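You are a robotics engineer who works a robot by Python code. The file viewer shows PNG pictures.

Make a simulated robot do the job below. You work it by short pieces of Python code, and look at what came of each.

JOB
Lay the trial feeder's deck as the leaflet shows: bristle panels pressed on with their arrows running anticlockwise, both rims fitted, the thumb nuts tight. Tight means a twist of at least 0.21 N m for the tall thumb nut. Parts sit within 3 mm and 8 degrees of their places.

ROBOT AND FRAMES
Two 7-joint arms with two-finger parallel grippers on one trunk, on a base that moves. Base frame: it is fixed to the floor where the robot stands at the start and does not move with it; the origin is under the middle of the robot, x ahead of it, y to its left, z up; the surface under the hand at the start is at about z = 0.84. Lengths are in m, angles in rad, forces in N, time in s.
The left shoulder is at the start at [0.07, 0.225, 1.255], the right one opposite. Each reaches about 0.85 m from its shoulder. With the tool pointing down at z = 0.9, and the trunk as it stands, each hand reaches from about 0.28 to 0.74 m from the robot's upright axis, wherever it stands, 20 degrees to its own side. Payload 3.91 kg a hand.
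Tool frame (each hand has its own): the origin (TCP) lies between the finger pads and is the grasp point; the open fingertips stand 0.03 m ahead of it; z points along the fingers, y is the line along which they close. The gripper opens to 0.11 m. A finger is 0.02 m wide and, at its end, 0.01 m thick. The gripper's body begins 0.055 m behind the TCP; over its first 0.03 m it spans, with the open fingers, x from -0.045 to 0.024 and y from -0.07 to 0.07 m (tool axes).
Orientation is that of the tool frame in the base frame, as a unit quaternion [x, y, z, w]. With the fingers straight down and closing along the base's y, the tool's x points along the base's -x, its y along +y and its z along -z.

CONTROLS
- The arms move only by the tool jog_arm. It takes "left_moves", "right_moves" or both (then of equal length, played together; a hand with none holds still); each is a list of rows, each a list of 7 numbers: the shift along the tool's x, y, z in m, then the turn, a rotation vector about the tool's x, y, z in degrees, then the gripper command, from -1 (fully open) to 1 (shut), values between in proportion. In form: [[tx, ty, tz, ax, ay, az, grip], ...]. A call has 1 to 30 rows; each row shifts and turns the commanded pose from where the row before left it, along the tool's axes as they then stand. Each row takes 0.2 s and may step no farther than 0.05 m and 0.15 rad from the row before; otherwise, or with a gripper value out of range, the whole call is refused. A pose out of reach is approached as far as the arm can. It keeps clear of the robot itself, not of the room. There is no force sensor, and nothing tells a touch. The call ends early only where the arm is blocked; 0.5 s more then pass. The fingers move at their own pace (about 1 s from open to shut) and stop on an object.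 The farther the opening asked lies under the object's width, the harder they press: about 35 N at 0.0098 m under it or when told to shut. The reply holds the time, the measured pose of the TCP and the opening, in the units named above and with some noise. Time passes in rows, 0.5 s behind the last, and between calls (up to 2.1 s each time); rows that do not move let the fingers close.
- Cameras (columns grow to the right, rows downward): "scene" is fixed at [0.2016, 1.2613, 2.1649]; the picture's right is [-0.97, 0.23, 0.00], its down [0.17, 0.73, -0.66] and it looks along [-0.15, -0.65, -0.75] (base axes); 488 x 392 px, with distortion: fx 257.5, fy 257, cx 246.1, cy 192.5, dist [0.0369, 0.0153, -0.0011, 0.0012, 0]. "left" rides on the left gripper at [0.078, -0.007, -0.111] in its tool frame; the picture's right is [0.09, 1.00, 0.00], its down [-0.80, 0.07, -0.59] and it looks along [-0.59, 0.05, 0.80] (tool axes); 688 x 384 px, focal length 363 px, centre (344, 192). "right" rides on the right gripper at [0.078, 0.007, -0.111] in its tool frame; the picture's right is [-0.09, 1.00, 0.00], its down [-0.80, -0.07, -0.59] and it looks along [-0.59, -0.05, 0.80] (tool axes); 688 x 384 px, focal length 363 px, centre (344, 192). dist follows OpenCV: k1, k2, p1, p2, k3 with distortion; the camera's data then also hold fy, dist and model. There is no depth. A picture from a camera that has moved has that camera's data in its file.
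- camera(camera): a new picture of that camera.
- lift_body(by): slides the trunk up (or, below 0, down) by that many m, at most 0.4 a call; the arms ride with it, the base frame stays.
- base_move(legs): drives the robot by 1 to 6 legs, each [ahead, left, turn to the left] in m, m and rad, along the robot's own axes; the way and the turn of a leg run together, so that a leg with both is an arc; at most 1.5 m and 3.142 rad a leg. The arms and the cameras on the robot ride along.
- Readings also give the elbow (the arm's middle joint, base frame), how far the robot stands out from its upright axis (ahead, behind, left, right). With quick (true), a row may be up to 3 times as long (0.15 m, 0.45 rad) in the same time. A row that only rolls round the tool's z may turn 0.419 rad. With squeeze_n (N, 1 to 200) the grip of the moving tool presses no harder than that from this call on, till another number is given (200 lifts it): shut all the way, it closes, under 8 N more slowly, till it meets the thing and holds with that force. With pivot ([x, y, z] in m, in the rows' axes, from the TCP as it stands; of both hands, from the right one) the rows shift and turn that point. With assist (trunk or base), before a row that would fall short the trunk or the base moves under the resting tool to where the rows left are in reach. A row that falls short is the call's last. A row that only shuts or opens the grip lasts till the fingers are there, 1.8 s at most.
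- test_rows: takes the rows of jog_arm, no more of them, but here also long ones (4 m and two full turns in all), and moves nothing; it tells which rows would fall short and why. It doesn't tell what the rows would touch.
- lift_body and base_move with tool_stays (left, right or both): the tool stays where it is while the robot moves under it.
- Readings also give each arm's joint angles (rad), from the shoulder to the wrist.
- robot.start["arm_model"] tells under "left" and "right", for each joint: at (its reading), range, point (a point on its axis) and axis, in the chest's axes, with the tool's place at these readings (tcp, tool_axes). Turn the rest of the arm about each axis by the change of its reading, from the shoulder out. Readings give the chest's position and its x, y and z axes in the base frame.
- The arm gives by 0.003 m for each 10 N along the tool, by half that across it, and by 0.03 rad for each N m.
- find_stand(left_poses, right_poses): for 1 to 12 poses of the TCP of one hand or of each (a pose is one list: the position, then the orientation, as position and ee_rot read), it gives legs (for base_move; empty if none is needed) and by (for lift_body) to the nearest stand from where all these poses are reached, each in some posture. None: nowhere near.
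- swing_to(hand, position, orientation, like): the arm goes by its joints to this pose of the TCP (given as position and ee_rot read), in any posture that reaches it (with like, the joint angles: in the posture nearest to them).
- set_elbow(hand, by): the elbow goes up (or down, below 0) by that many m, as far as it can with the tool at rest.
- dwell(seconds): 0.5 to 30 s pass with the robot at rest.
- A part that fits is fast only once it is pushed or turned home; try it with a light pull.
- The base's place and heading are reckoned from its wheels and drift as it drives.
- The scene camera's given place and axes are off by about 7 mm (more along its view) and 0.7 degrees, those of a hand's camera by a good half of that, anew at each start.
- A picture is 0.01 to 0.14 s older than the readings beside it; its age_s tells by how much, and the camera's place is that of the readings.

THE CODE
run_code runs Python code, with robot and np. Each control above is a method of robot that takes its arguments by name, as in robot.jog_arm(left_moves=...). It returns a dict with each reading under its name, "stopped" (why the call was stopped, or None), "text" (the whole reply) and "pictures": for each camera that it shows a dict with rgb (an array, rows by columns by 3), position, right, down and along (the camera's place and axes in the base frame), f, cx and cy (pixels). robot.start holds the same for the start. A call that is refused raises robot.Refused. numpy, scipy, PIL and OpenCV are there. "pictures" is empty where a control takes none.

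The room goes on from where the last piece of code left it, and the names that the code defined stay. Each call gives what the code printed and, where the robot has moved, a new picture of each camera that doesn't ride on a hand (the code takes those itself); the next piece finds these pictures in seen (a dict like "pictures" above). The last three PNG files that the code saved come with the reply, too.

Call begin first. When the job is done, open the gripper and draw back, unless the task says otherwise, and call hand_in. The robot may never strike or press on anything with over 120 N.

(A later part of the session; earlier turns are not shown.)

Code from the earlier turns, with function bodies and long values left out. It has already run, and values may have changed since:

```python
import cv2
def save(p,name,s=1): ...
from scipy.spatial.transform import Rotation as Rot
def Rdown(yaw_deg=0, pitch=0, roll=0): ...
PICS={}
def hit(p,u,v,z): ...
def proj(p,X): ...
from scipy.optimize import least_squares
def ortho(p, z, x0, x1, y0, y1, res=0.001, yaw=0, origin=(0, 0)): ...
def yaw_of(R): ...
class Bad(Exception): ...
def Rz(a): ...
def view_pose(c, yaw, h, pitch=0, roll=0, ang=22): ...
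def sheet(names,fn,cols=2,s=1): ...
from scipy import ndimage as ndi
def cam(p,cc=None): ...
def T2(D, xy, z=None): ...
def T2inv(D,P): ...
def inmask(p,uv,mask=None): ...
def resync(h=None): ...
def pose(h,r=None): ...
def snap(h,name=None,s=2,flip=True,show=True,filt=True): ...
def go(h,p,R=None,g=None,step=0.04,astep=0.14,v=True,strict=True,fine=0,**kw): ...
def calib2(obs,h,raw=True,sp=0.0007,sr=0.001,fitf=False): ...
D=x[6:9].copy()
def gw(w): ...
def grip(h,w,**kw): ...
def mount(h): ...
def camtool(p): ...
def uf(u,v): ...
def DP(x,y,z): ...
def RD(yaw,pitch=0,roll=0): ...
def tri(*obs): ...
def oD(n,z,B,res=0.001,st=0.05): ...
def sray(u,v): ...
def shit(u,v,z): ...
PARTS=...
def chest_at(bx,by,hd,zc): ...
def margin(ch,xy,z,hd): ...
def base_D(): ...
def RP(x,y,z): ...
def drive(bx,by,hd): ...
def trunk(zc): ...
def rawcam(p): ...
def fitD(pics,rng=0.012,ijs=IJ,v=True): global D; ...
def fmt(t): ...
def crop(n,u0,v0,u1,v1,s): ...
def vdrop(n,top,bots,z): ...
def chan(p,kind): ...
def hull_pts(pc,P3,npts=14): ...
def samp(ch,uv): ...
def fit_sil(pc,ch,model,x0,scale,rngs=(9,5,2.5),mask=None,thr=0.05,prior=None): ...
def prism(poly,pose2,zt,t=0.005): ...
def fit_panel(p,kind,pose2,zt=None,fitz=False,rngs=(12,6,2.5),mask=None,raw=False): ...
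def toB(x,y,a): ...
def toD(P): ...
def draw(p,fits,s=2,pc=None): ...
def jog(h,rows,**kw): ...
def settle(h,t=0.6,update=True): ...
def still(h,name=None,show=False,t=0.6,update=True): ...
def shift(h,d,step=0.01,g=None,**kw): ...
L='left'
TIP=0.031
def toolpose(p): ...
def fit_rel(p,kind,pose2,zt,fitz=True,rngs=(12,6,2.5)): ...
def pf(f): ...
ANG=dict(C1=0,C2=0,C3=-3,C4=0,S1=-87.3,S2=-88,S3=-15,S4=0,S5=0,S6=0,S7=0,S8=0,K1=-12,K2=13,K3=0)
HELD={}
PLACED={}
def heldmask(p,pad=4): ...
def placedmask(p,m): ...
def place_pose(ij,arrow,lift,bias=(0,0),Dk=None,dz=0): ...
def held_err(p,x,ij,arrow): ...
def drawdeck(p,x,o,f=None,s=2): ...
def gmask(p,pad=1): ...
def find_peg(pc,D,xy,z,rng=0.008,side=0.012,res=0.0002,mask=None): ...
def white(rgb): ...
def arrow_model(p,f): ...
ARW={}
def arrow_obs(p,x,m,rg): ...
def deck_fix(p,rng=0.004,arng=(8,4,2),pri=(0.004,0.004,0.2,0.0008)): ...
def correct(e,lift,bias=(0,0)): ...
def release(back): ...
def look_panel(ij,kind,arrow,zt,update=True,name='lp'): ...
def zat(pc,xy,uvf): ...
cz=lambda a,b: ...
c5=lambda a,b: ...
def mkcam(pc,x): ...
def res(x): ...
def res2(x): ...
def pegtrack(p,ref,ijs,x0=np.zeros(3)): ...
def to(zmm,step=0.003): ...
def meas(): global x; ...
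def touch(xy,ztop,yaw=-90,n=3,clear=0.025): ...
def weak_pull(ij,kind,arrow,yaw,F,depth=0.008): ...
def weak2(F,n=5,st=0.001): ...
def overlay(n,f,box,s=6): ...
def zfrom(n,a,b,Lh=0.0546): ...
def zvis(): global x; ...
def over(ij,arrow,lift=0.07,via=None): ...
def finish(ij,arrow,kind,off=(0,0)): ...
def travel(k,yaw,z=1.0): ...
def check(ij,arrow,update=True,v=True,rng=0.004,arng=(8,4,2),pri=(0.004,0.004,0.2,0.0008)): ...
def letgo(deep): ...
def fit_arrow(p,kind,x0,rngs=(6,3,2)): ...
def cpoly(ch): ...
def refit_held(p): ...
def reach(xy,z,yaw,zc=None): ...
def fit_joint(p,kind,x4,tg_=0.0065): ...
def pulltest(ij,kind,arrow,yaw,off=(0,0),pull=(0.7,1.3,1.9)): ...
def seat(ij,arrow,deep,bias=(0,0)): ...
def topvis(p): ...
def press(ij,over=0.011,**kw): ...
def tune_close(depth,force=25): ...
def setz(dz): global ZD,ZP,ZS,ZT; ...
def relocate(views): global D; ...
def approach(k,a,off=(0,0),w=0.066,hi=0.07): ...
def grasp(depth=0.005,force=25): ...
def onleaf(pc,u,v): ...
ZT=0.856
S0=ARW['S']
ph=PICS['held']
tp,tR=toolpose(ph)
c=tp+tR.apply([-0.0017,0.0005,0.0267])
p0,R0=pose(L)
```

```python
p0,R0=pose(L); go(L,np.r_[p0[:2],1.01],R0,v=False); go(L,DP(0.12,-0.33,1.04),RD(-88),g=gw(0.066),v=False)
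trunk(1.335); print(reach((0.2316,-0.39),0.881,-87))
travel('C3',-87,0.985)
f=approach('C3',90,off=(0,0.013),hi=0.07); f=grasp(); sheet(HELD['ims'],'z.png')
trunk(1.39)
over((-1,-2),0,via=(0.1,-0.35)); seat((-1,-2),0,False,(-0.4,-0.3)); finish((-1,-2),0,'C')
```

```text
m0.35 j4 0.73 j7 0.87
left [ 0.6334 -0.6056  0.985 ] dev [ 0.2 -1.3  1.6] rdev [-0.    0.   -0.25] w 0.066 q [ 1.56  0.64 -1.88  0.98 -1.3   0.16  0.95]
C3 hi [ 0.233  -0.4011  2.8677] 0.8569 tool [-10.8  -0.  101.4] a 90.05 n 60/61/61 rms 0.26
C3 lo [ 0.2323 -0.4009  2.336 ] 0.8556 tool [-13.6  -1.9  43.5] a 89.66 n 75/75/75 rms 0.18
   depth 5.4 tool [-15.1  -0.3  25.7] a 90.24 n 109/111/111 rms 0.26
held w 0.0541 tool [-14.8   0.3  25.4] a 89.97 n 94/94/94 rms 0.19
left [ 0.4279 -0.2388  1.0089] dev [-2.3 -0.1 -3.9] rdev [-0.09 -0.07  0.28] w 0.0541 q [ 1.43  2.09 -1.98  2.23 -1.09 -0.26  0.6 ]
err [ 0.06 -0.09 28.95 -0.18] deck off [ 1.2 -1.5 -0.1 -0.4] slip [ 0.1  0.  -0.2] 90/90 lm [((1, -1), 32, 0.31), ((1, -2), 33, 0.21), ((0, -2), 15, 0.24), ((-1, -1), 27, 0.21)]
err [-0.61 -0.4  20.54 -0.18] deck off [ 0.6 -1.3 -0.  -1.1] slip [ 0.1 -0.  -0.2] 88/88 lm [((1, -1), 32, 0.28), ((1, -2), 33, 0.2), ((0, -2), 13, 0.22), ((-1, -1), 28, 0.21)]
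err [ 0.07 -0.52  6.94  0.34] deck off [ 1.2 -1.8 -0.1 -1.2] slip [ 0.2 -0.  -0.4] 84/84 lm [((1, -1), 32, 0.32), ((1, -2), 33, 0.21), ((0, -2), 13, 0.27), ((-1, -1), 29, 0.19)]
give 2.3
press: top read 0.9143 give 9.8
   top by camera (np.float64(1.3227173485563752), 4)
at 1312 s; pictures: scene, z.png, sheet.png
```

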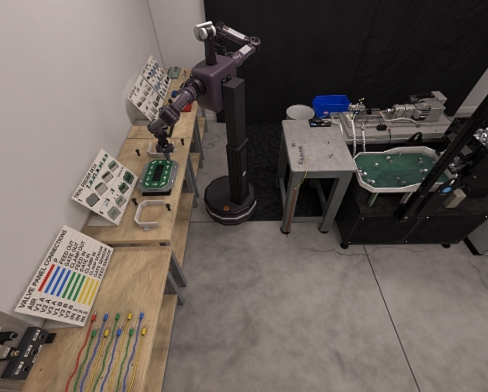

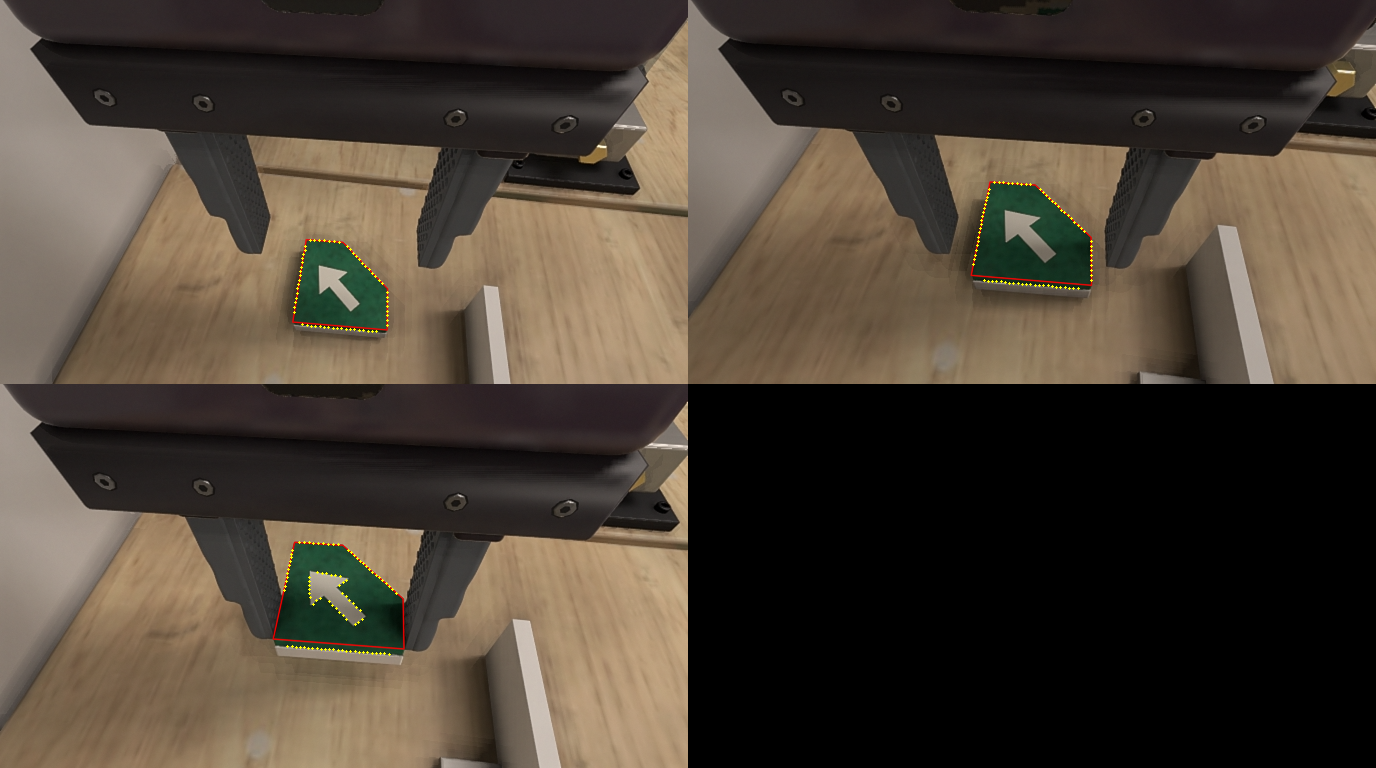

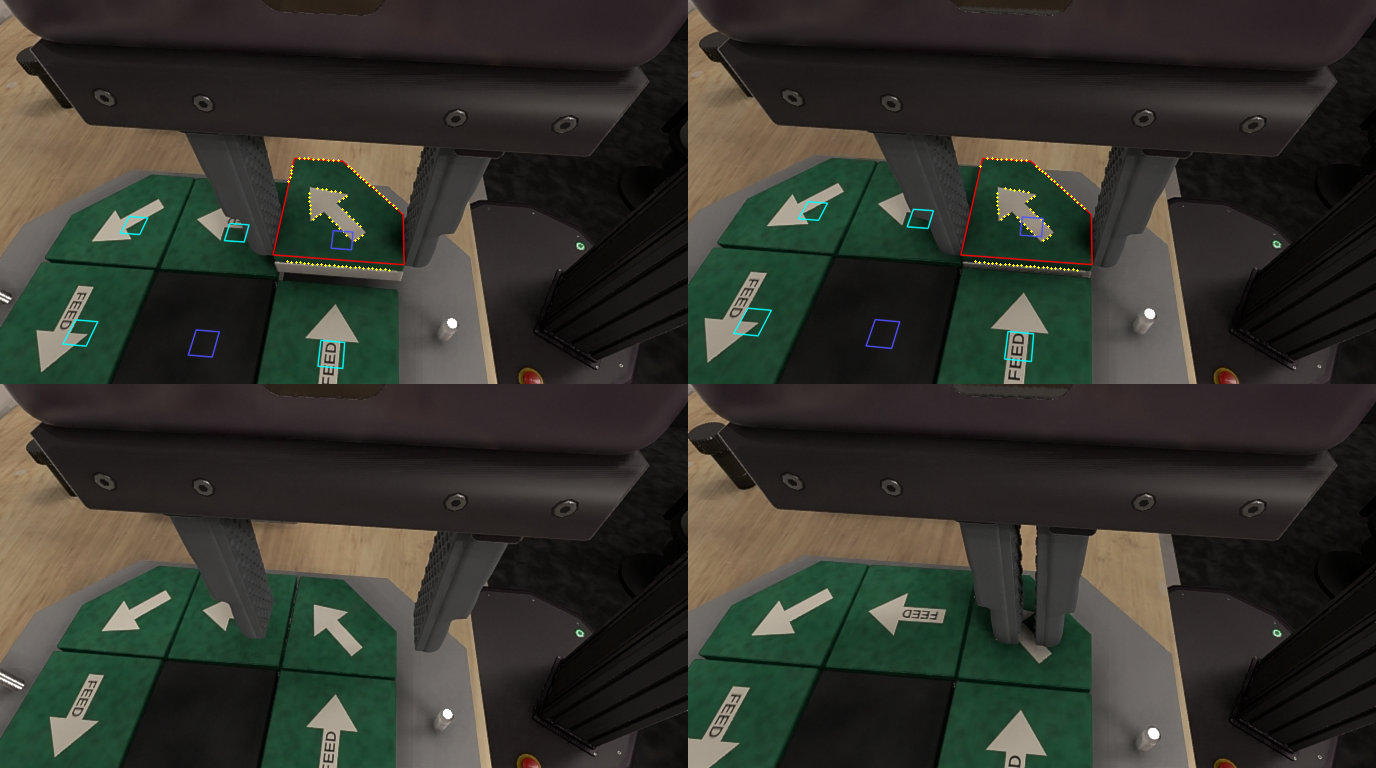

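```python
grip(L,0.11)
for i,(c,yw,hh) in enumerate([((0,0),-180,0.30),((0,-0.03),-90,0.24),((0.0,0),-10,0.30)]):
    p,R=view_pose(DP(*c,0.91),D[2]+yw,hh,0,0,23)
    try: go(L,p,R)
    except Bad: pass
    still(L,'ov%d'%i,True)
```

```text
left [ 0.5539 -0.17    1.099 ] dev [-0.5 -0.6 -0.5] rdev [ 0.23 -0.03 -0.19] w 0.1098 q [ 1.05  2.04 -1.38  1.84 -1.24  0.13 -1.18]
left [ 0.5045 -0.164   1.039 ] dev [-0.5 -1.3 -1. ] rdev [-0.   0.   0.3] w 0.1098 q [ 1.2   2.09 -1.69  1.96 -1.09  0.    0.39]
left [ 0.4609 -0.1381  1.099 ] dev [-1.   0.6  0.4] rdev [-0.11  0.02 -0.18] w 0.1098 q [ 1.21  2.35 -1.56  2.12 -1.23  0.08  1.72]
at 1324 s; pictures: scene, ov0.png, ov1.png, ov2.png
```

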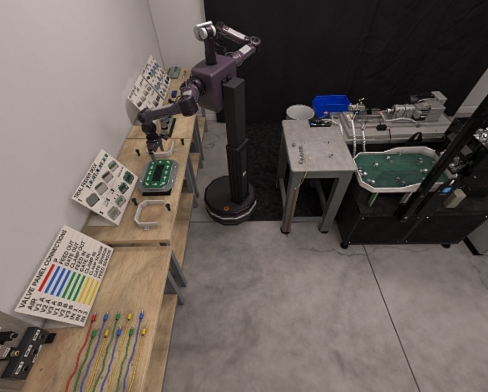

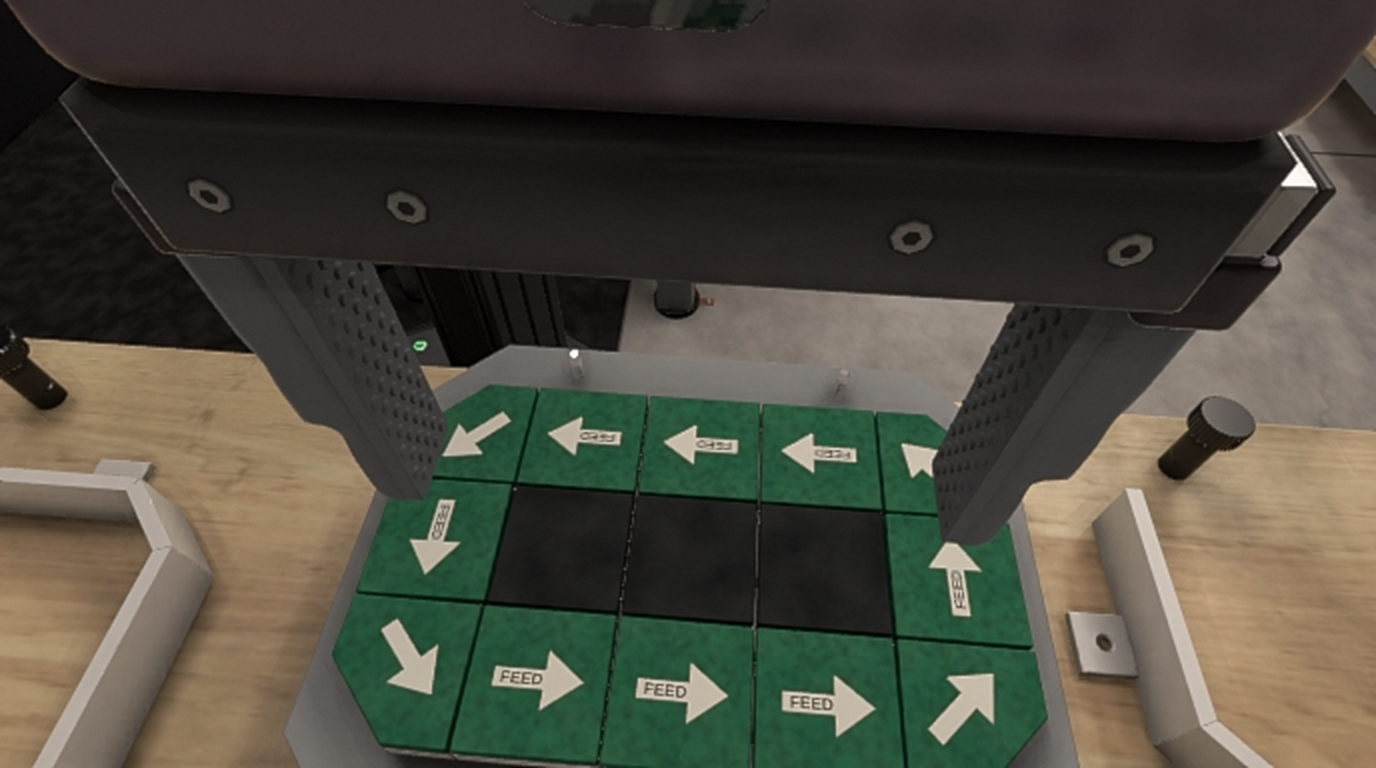

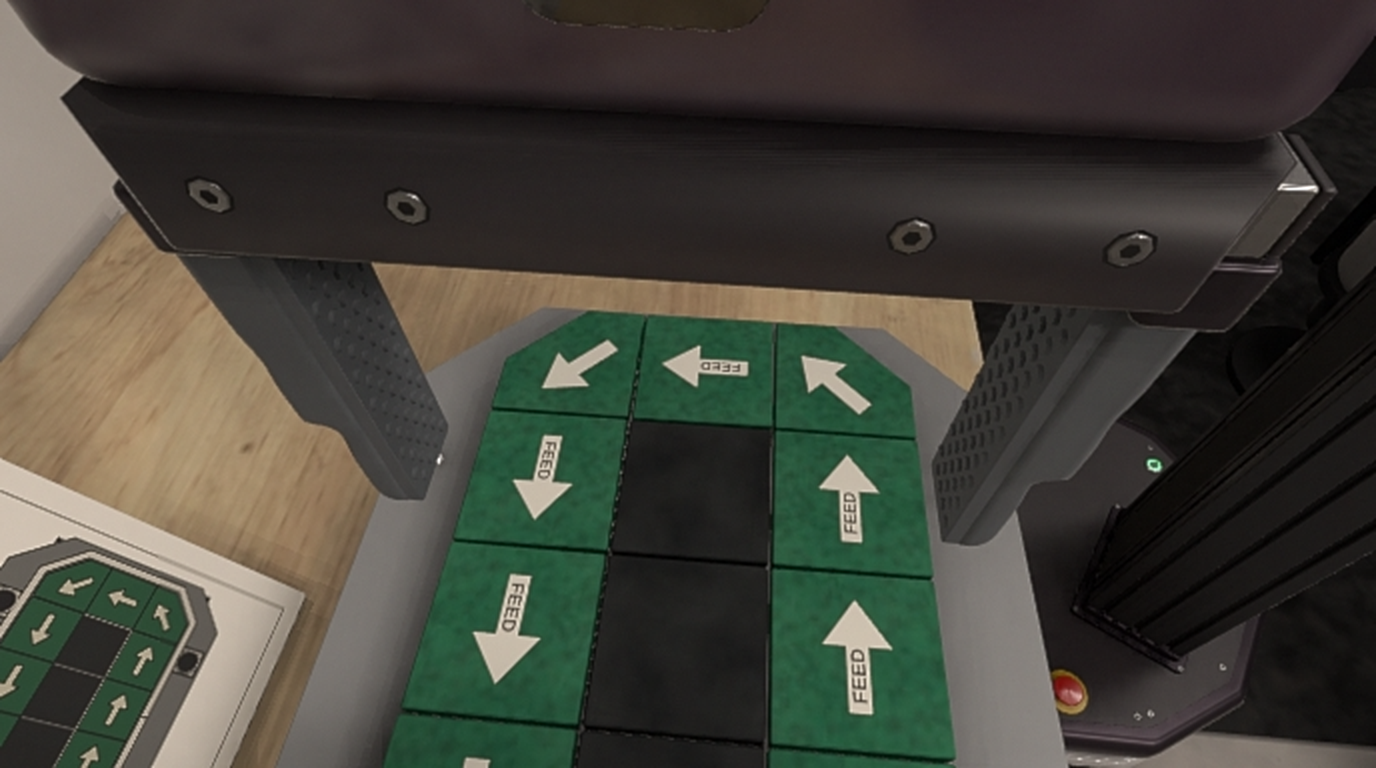

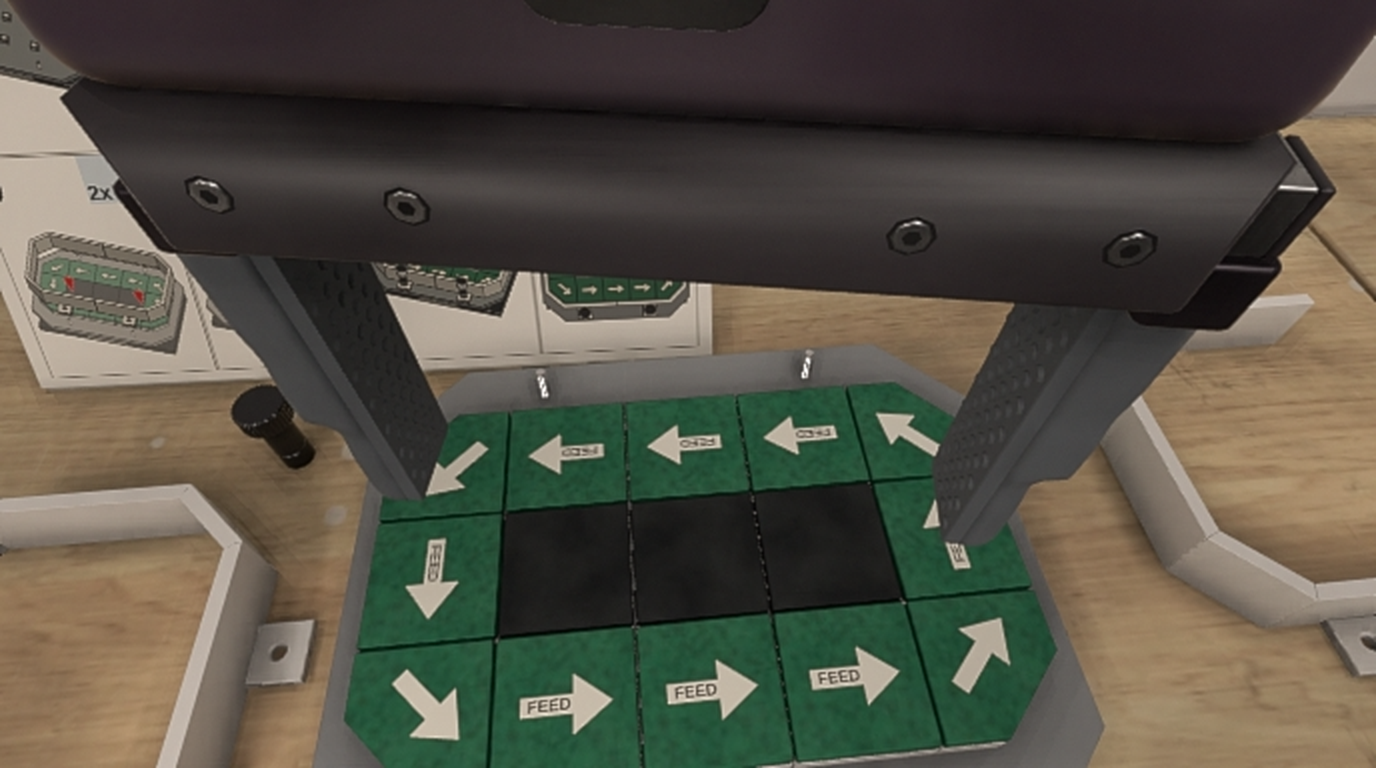

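```python
go(L,DP(0.03,-0.2,1.07),RD(-60),v=False)
for i,(c,yw,hh) in enumerate([((0.06,-0.325),-90,0.30),((0.06,-0.325),-180,0.32),((0.06,-0.325),-270,0.30)]):
    p,R=view_pose(DP(*c,0.865),D[2]+yw,hh,0,0,24)
    try: go(L,p,R)
    except Bad: pass
    still(L,'rm%d'%i,True)
```

```text
left [ 0.4992 -0.434   1.054 ] dev [0.6 0.2 0.9] rdev [ 0.    0.   -0.27] w 0.1098 q [ 1.09  1.37 -1.26  1.99 -1.45 -0.16  1.12]
left [ 0.5484 -0.5035  1.074 ] dev [ 1.2  0.5 -0.6] rdev [-0.21  0.14  0.28] w 0.1098 q [ 1.63  1.12 -1.82  1.72 -1.37 -0.01 -0.44]
left [ 0.4725 -0.5419  1.054 ] dev [-1.3  1.1 -1. ] rdev [-0.11 -0.23 -0.11] w 0.1098 q [ 1.72  0.98 -2.01  1.9  -1.25 -0.03 -1.71]
at 1335 s; pictures: scene, rm0.png, rm1.png, rm2.png
```

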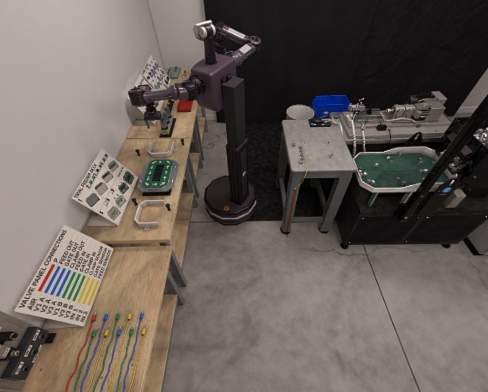

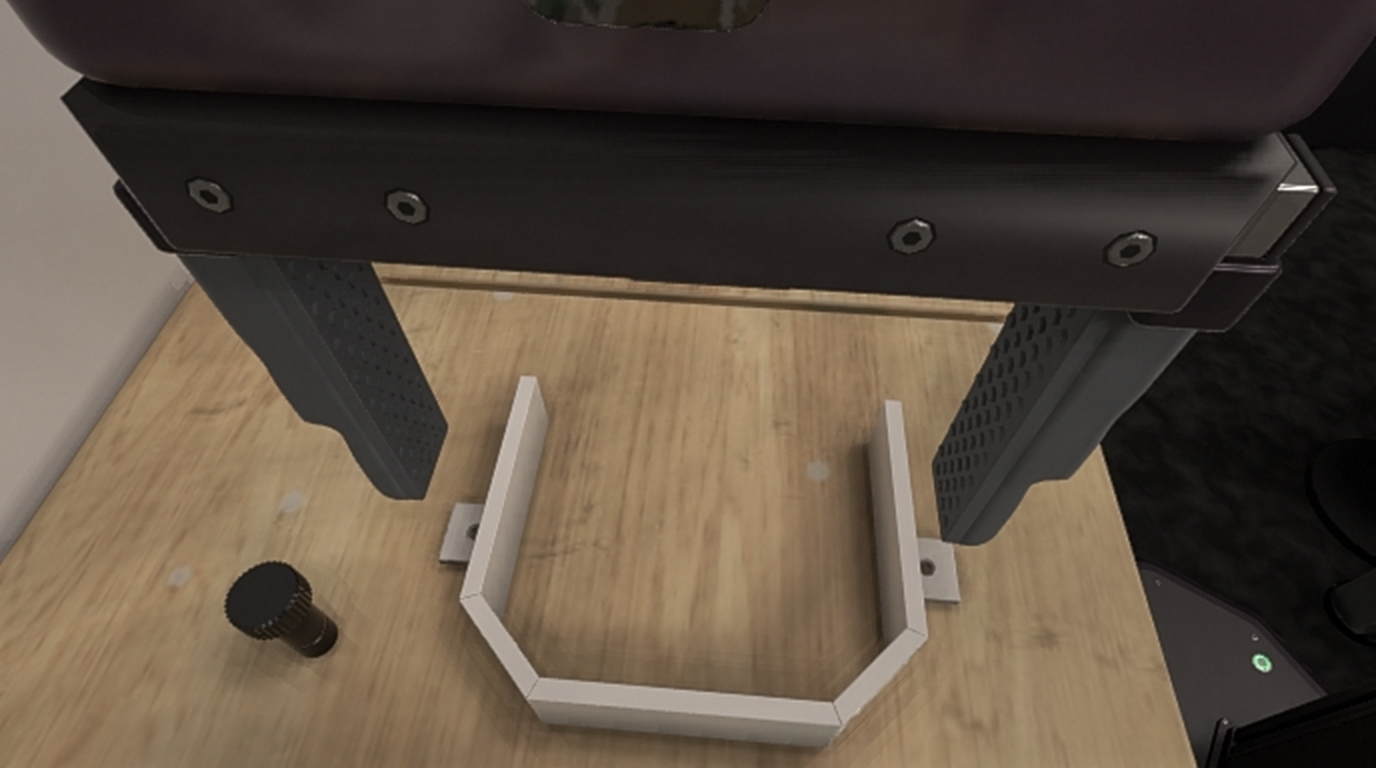

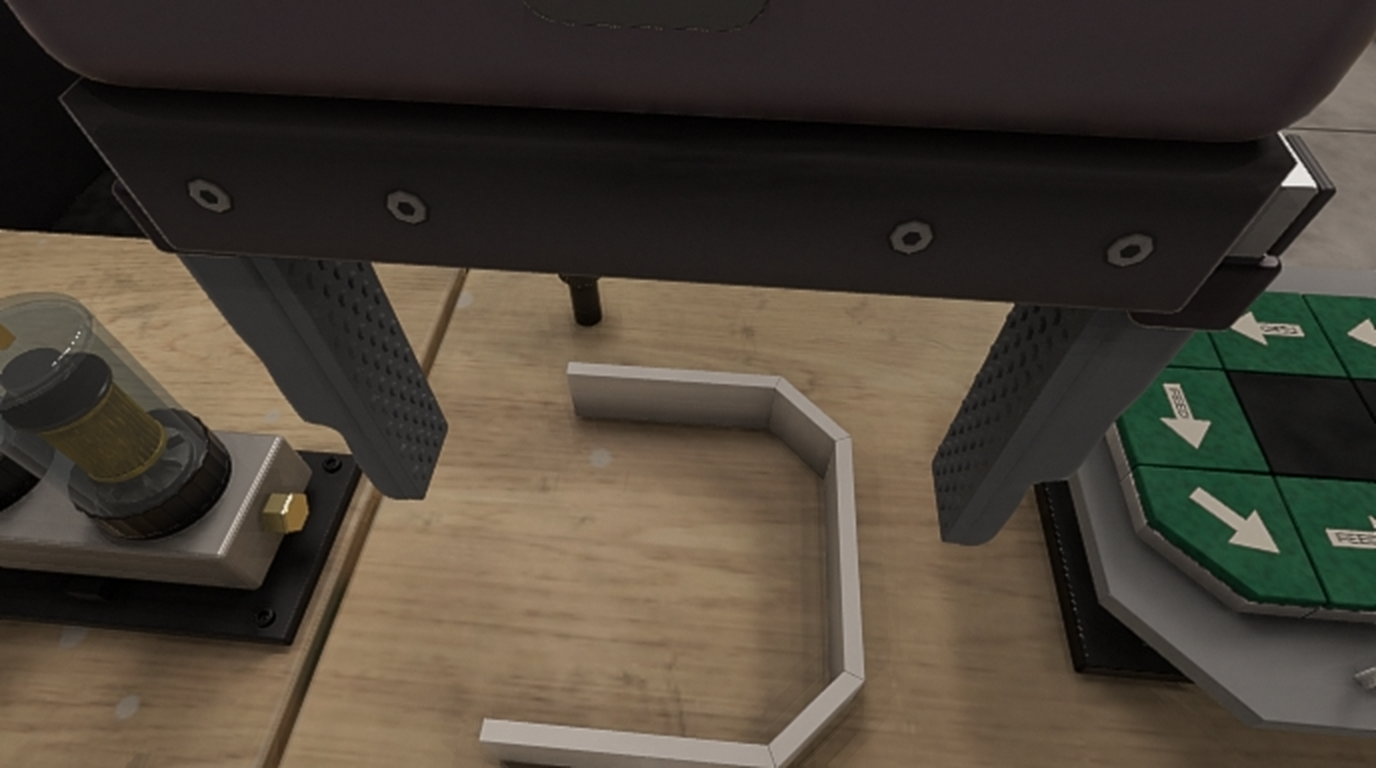

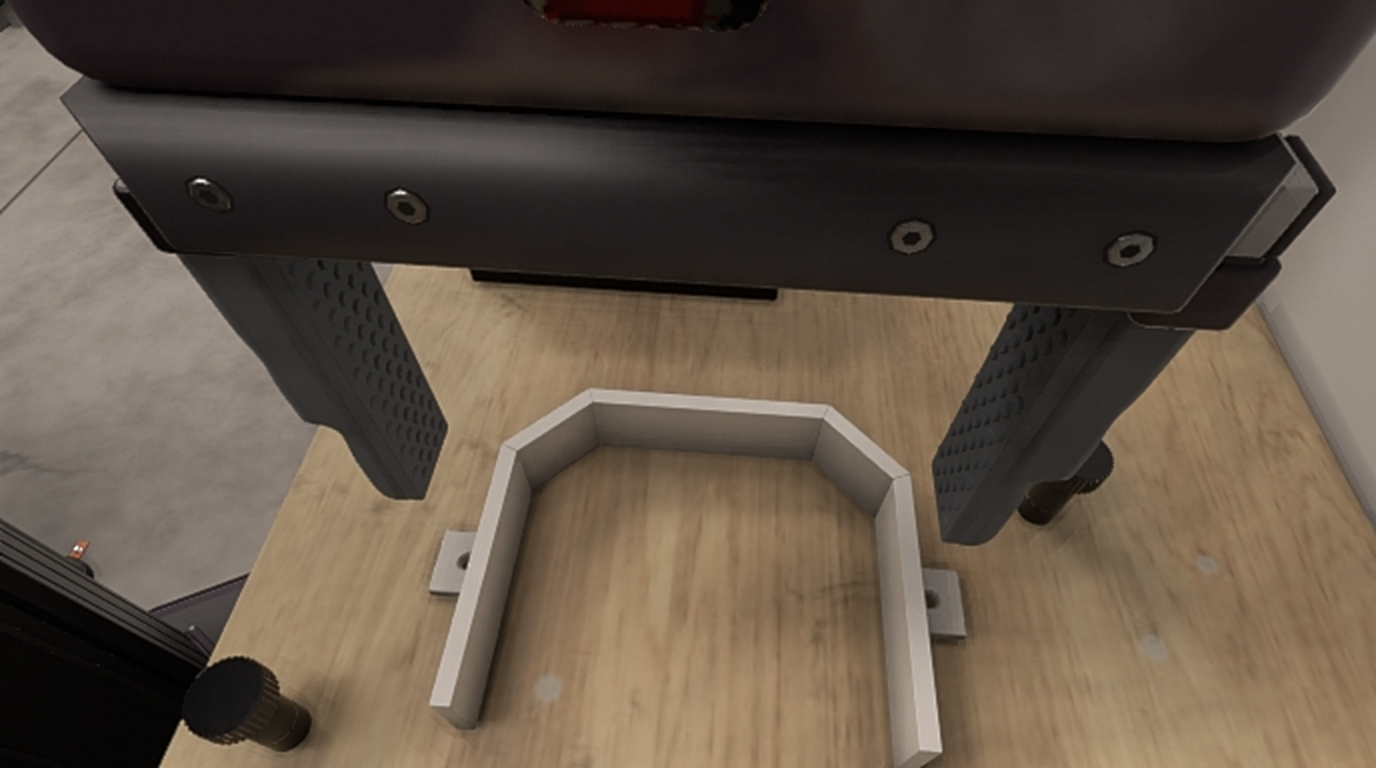

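```python
T=dict(ne_o=[(901,402),(569,363),(430,704)],ne_i=[(886,401),(568,374),(450,706)],fe_o=[(521,377),(480,741),(942,752)],fe_i=[(536,377),(483,719),(920,750)],nc=[(928,636),(779,377),(503,444)],nb=[(839,728),(850,438),(590,389)],fb=[(529,698),(864,680),(828,405)],fc=[(460,598),None,(910,474)],nb_i=[(834,704),(837,442),(594,402)],nh=[(927,567),None,(464,561)],fh=[(473,531),None,(931,599)],lug1=[(959,601),None,(444,531)],lug2=[(439,558),None,(957,571)],lug3=[(455,503),None,(966,636)],nut1=[(269,595),None,None],nut2=[None,None,(230,692)])
for k,v in T.items():
    o=[('rm%d'%i,*a) for i,a in enumerate(v) if a]
    if len(o)>1: print(k,fmt(tri(*o)))
    else: print(k,T2inv(D,hit(cam(PICS[o[0][0]]),*uf(o[0][1]/2,o[0][2]/2),0.887)))
# studs from calibration views (frame of that time)
Dc=np.array([0.4981,-0.1539,-13.2]); B=(0.085,0.12,0.05,0.09); ims=[]
for n in ['cal2','cal7','cal9','cal4','cal6','cb6','cb4','cb8']:
    pc=rawcam(PICS[n]) if 'position_raw' in PICS[n] else cam(PICS[n])
    for sx,sy in [(1,1),(1,-1),(-1,1),(-1,-1)]:
        c=T2(Dc,[0.1025*sx,0.07*sy],0.915)
        if inmask(pc,proj(pc,c))[0]:
            im=ortho(pc,0.9155,-0.0125,0.0125,-0.0125,0.0125,0.0001,Dc[2],c[0]); cv2.drawMarker(im,(125,125),(255,0,0),0,14); cv2.putText(im,'%s %d %d'%(n,sx,sy),(3,14),0,0.5,(255,255,0),1); ims.append(im)
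sheet(ims,'sheet.png',6)
```

```text
ne_o (array([ -33.2, -401.7,  877.7]), [1.3, 0.4, 1.2])
ne_i (array([ -25.9, -401.5,  877.5]), [1.5, 0.2, 1.3])
fe_o (array([ 152.9, -401.8,  877.6]), [0.8, 0.4, 0.4])
fe_i (array([ 145.2, -402.2,  878.2]), [0.6, 0.5, 0.4])
nc (array([ -33. , -289.1,  877.8]), [1.2, 0.5, 1.1])
nb (array([   1.9, -253.4,  876.5]), [0.4, 0.4, 0.5])
fb (array([ 117.4, -253.7,  877. ]), [0.9, 0.5, 0.4])
fc (array([ 152.4, -289. ,  878.3]), [0.4, 0.4])
nb_i (array([   4.5, -260.7,  876.6]), [1.3, 0.5, 1.1])
nh (array([ -47.1, -332.6,  844.2]), [0.6, 0.6])
fh (array([ 165.9, -332.9,  845.6]), [0.1, 0.1])
lug1 (array([ -60.6, -318.2,  842.9]), [0.1, 0.1])
lug2 (array([ 178.8, -318.5,  845.1]), [0.4, 0.4])
lug3 (array([ 179.4, -347.6,  844. ]), [0.1, 0.1])
nut1 [[ 0.2237 -0.2811]]
nut2 [[-0.1011 -0.4055]]
at 1335 s; pictures: sheet.png
```

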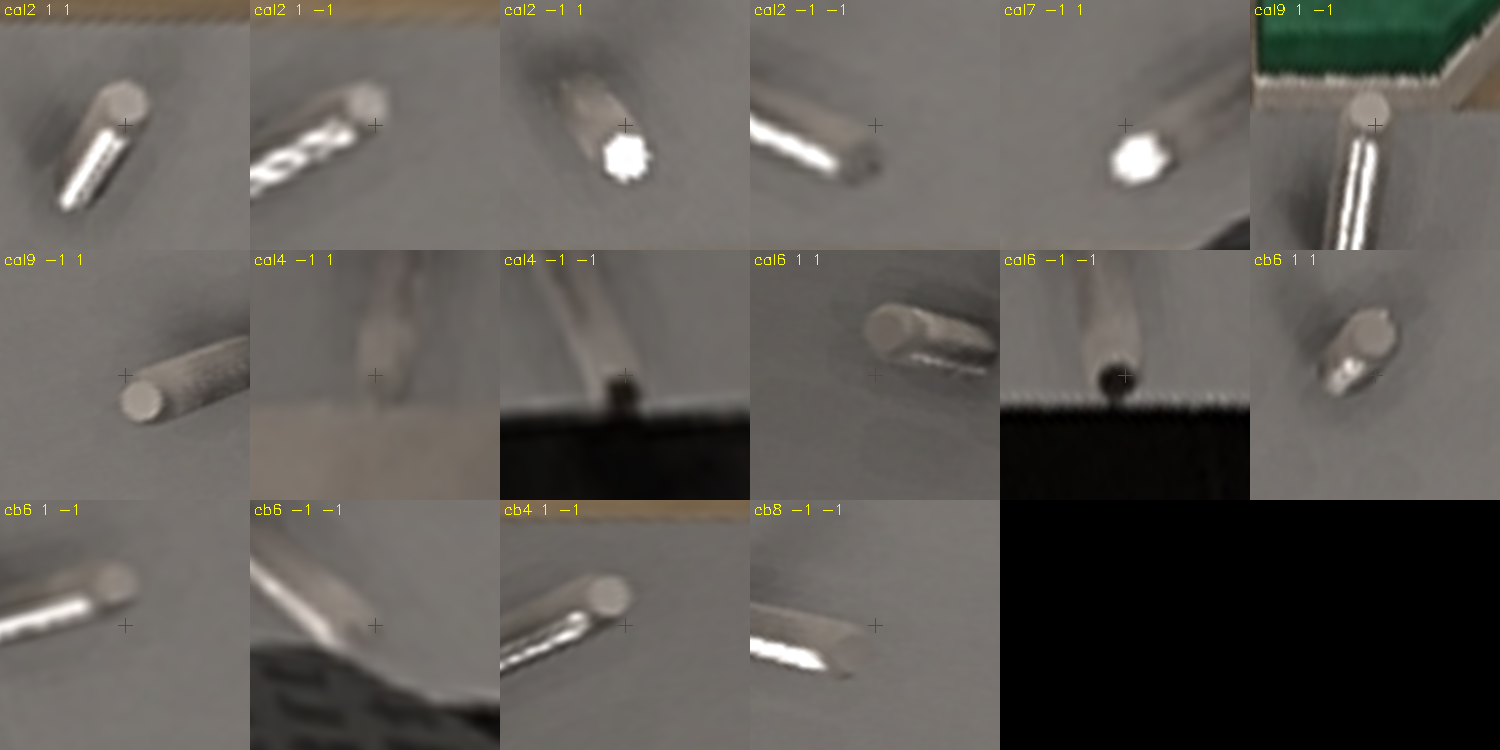

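```python
RM=dict(wo=0.093,wi=0.0856,lo=0.148,li=0.1408,co=0.0353,ci=0.031,H=0.038)
def rim_polys(m):
    o=[(m['wo'],0),(m['wo'],m['lo']-m['co']),(m['wo']-m['co'],m['lo'])]; i=[(m['wi'],0),(m['wi'],m['li']-m['ci']),(m['wi']-m['ci'],m['li'])]
    mir=lambda a:np.array(a+[(-x,y) for x,y in a[::-1]]); return mir(o),mir(i)
def rim_pts(m):
    o,i=rim_polys(m); P=[];Tn=[]
    segs=[(a[k],a[k+1],n) for a in (o,i) for k,n in enumerate([22,9,22,9,22])]+[(o[0],i[0],2),(o[-1],i[-1],2)]
    for a,b,n in segs:
        for t in (np.linspace(0.06,0.94,n) if n>2 else [0.35,0.65]): P.append(a+(b-a)*t); Tn.append((b-a)/np.linalg.norm(b-a))
    return np.c_[P,np.zeros(len(P))],np.c_[Tn,np.zeros(len(P))]
def rimW(x,Q): return np.r_[x[:2],x[3]]+(Rz(x[2])*Rot.from_rotvec(np.radians([x[4],x[5],0]))).apply(Q)
def feat(p):
    a=np.log(p['rgb'].astype(np.float32)+20); return [a.mean(2),1.5*(a[...,0]-a[...,2]),1.0*(a[...,0]-a[...,1])]
def edge_search(pc,F,uv,N,rg,m,thr=0.025):
    ss=np.arange(-rg-1,rg+1.01,0.25); g=np.sqrt(sum((ndi.gaussian_filter1d(samp(ch,uv[:,None]+ss[None,:,None]*N[:,None]),2.5,axis=1,order=1)*4)**2 for ch in F))
    pk=np.zeros_like(g,bool); pk[:,1:-1]=(g[:,1:-1]>=g[:,:-2])&(g[:,1:-1]>g[:,2:]); pk[:,:4]=False; pk[:,-4:]=False
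    sc=np.where(pk&(g>thr),np.sqrt(g)*np.exp(-0.5*(ss/(0.7*rg))**2),0); k=sc.argmax(1); tg=uv+ss[k][:,None]*N
    return tg,(sc.max(1)>0)&inmask(pc,tg,m)&inmask(pc,uv,m)
def rim_match(p,x,rg,m=None,model=None):
    pc=cam(p); Q,Tn=rim_pts(model or RM); uv=proj(pc,rimW(x,Q)); t=proj(pc,rimW(x,Q+Tn*0.001))-uv; N=np.c_[t[:,1],-t[:,0]]/np.linalg.norm(t,axis=1)[:,None]
    tg,ok=edge_search(pc,feat(p),uv,N,rg,gmask(p,2) if m is None else m); ok&=(rimW(x,Q)-pc['position'])@pc['along']>0.03; return tg,N,ok
def fit_rim(p,x0,pri=(0.01,0.01,3,0.002,0.3,0.3),rngs=(5,3.5,2.5,2),m=None):
    pc=cam(p); x0=np.array(x0,float); x=x0.copy(); Q,_=rim_pts(RM)
    for rg in rngs:
        tg,N,ok=rim_match(p,x,rg,m)
        s=least_squares(lambda x:np.r_[((proj(pc,rimW(x,Q[ok]))-tg[ok])*N[ok]).sum(1),(x-x0)/pri*0.7],x,loss='cauchy',f_scale=max(0.5,rg/4),x_scale=[.001,.001,1,.001,1,1]); x=s.x
    e=s.fun[:-6]; return dict(x=x,n=int(ok.sum()),inl=int((np.abs(e)<0.8).sum()),rms=round(float(np.sqrt(np.mean(np.minimum(e**2,1)))),2),tgt=tg[ok])
def drawrim(p,f,s=2):
    im=cv2.resize(p['rgb'],None,fx=s,fy=s,interpolation=cv2.INTER_CUBIC); pc=cam(p); Q,_=rim_pts(RM); W=rimW(f['x'],Q)
    for t in proj(pc,W[(W-pc['position'])@pc['along']>0.03]): cv2.circle(im,tuple(int(a) for a in t*s),1,(255,0,0),-1)
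    for t in f['tgt']: cv2.circle(im,tuple(int(a) for a in t*s),1,(0,255,255),-1)
    for sx in (1,-1):
        a=np.linspace(0,6.3,20); W=rimW(f['x'],np.c_[sx*0.106+0.004*np.cos(a),0.0692+0.004*np.sin(a),np.full(20,-0.033)])
        if ((W-pc['position'])@pc['along']>0.03).all(): cv2.polylines(im,[np.round(proj(pc,W)*s).astype(np.int32)],True,(255,255,0),1)
    return np.ascontiguousarray(im[::-1,::-1])
names=['rm0','rm1','rm2']; xs=[fit_rim(PICS[n],np.r_[toB(0.0598,-0.4018,0),0.8775,0,0])['x'] for n in names]; keys=['wo','wi','lo','li','co','ci']
for it in range(3):
    M=[rim_match(PICS[n],x,2) for n,x in zip(names,xs)]
    def res(v):
        Q,_=rim_pts(dict(RM,**dict(zip(keys,v[:6])))); r=[]
        for k,n in enumerate(names):
            x=np.r_[v[6+4*k:10+4*k],0,0]; tg,N,ok=M[k]; r+=[((proj(cam(PICS[n]),rimW(x,Q[ok]))-tg[ok])*N[ok]).sum(1),[(x[3]-0.8775)/0.0003]]
        return np.concatenate(r)
    s=least_squares(res,np.r_[[RM[k] for k in keys],np.concatenate([x[:4] for x in xs])],loss='cauchy',f_scale=0.5,x_scale=[.001]*6+[.001,.001,1,.001]*3)
    RM.update(dict(zip(keys,s.x[:6]))); xs=[np.r_[s.x[6+4*k:10+4*k],0,0] for k in range(3)]
print({k:round(v*1000,2) for k,v in RM.items()}); fs=[fit_rim(PICS[n],x) for n,x in zip(names,xs)]
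for f in fs: print(toD(f['x']),f['x'][3:],f['inl'],f['n'],f['rms'])
save(drawrim(PICS['rm0'],fs[0]),'z.png')
```

```text
{'wo': np.float64(93.56), 'wi': np.float64(85.56), 'lo': np.float64(149.17), 'li': np.float64(141.11), 'co': np.float64(34.9), 'ci': np.float64(30.4), 'H': 38.0}
[ 0.0589 -0.4027 -0.0027] [ 0.8776 -0.0788 -0.0719] 169 172 0.23
[ 0.0597 -0.4025  0.0055] [ 0.8774 -0.0085  0.0749] 169 169 0.13
[ 0.0604 -0.4015  0.0781] [ 0.8756  0.0321 -0.0274] 172 172 0.14
at 1335 s; pictures: z.png
```

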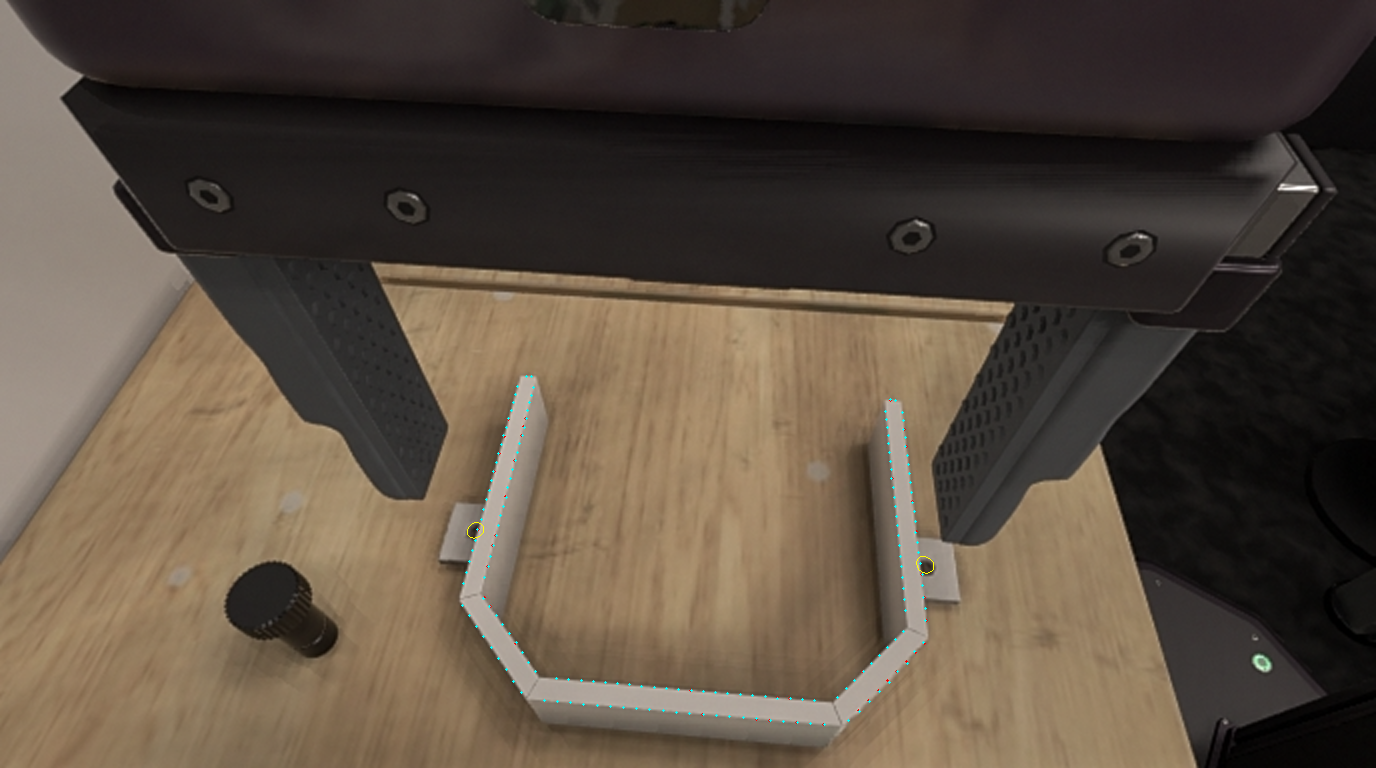

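```python
RIM=dict(x=np.mean([f['x'] for f in fs],0)); RIM['x'][4:]=0
VB=(RM['lo']+RM['li'])/2
def rim_tool(p,x):
    tp,tR=toolpose(p); Rw=Rz(x[2])*Rot.from_rotvec(np.radians([x[4],x[5],0])); return tR.inv().apply(np.r_[x[:2],x[3]]-tp),tR.inv()*Rw
def rim_from_tool(p,t,Rr):
    tp,tR=toolpose(p); c=tp+tR.apply(t); Rw=tR*Rr; ex=Rw.apply([1,0,0]); yw=np.degrees(np.arctan2(ex[1],ex[0])); tl=np.degrees((Rz(-yw)*Rw).as_rotvec()); return np.r_[c[:2],yw,c[2],tl[:2]]
def rim_approach(u,a):
    x=RIM['x']; RIM.update(u=u,a=a)
    for hgt,rng in [(0.06,(7,4,2.5,2)),(0.012,(8,4,2.5,2))]:
        go(L,T2(x,[u,VB],x[3]+TIP+hgt)[0],Rdown(x[2]-a),g=gw(0.024),step=0.03,v=False); p=still(L,'ra')
        f=fit_rim(p,x,(0.004,0.004,0.3,0.002,0.1,0.1),rng); x=f['x']; t,Rr=rim_tool(p,x); print(toD(x),x[3:],f['inl'],f['n'],f['rms'],'grip pt in tool',((t+Rr.apply([u,VB,0]))*1000).round(1))
    RIM['x']=x; save(drawrim(p,f),'z.png')
go(L,DP(0.09,-0.30,1.05),RD(180),g=gw(0.024),v=False)
rim_approach(0.03,180)
```

```text
[ 0.06   -0.4023  0.1611] [ 0.8762 -0.0082 -0.0024] 81 81 0.24 grip pt in tool [ 0.1 -1.2 89.8]
[ 0.0595 -0.4023  0.0677] [ 0.8758 -0.0072  0.0056] 76 80 0.41 grip pt in tool [-1.1 -1.3 43.9]
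at 1342 s; pictures: scene, z.png
```

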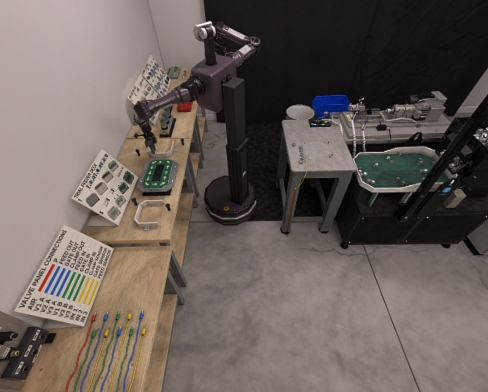

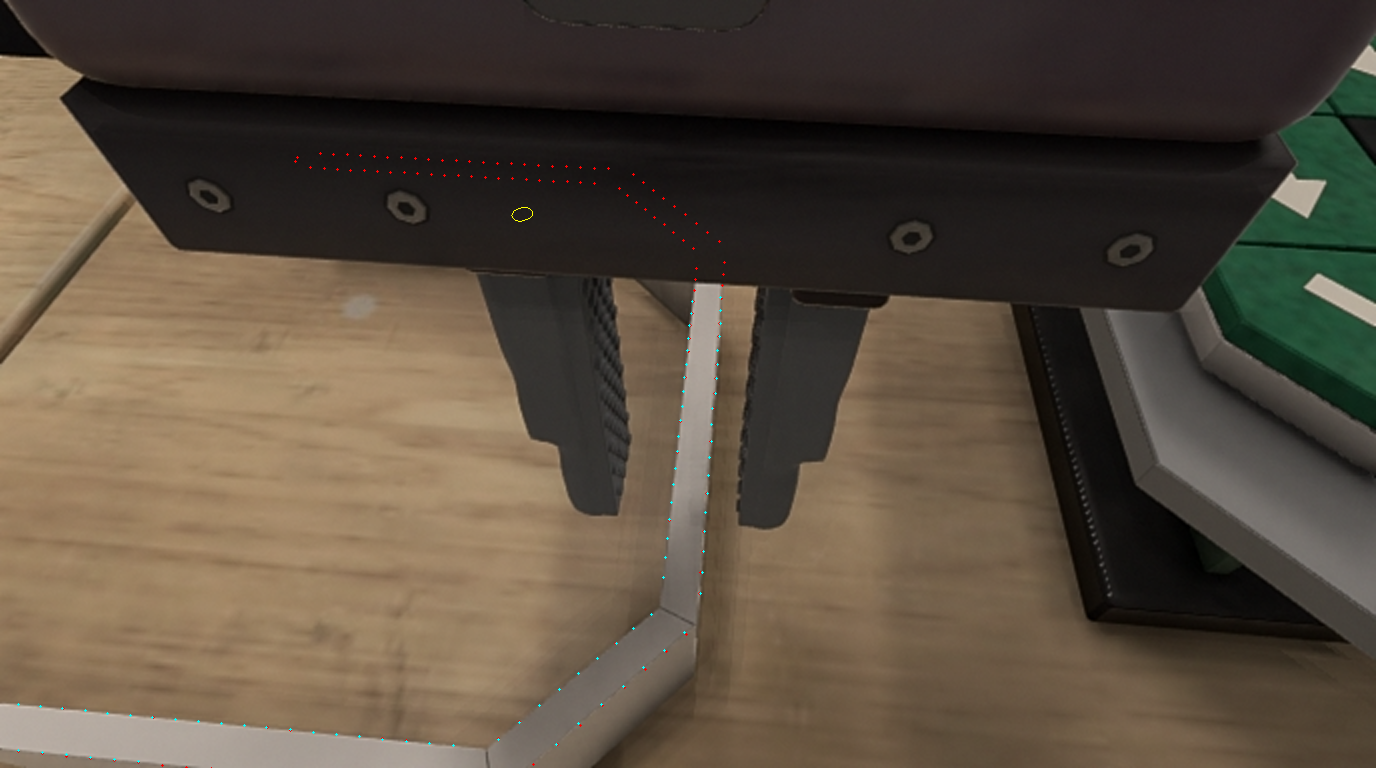

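```python
def rim_inhand(p,pri=(0.003,0.003,1,0.002,1.5,1.5),rngs=(6,4,2.5,2)):
    f=fit_rim(p,rim_from_tool(p,RIM['t'],RIM['Rr']),pri,rngs); t,Rr=rim_tool(p,f['x']); R0=Rdown(0).inv()*Rz(RIM['a'])
    print('in hand: grip pt',((t+Rr.apply([RIM['u'],VB,0]))*1000).round(1),'rot (tool axes)',np.degrees((Rr*R0.inv()).as_rotvec()).round(2),'world tilt',f['x'][4:].round(2),f['inl'],f['n'],f['rms']); return f,t,Rr
def rim_grasp(u):
    x=RIM['x']; RIM['u']=u; R=Rdown(x[2]-RIM['a'])
    go(L,T2(x,[u,VB],x[3]+TIP+0.008)[0],R,v=False); go(L,T2(x,[u,VB],x[3]+TIP-0.014)[0],R,step=0.008,v=False); settle(L)
    jog(L,[[0,0,0,0,0,0,1]],squeeze_n=40); p=still(L,'rg0',update=False,t=0.8); RIM['t'],RIM['Rr']=rim_tool(p,x); print('w',p['w'])
    f0,RIM['t'],RIM['Rr']=rim_inhand(p,(0.003,0.003,0.5,0.002,0.2,0.2))
    shift(L,[0,0,0.02],0.004); p=still(L,'rg1'); f,RIM['t'],RIM['Rr']=rim_inhand(p); print('w',p['w'])
    sheet([drawrim(PICS['rg0'],f0,1),drawrim(p,f,1)],'z.png',2,1.3)
rim_grasp(0.037)
```

```text
w 0.0074
in hand: grip pt [ 0.   1.6 20.5] rot (tool axes) [-0.08 -0.24  0.23] world tilt [-0.   -0.01] 49 52 0.28
in hand: grip pt [ 0.6  0.5 18.2] rot (tool axes) [1.96 0.87 0.63] world tilt [ 1.86 -1.08] 56 56 0.23
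w 0.0074
at 1348 s; pictures: scene, z.png
```

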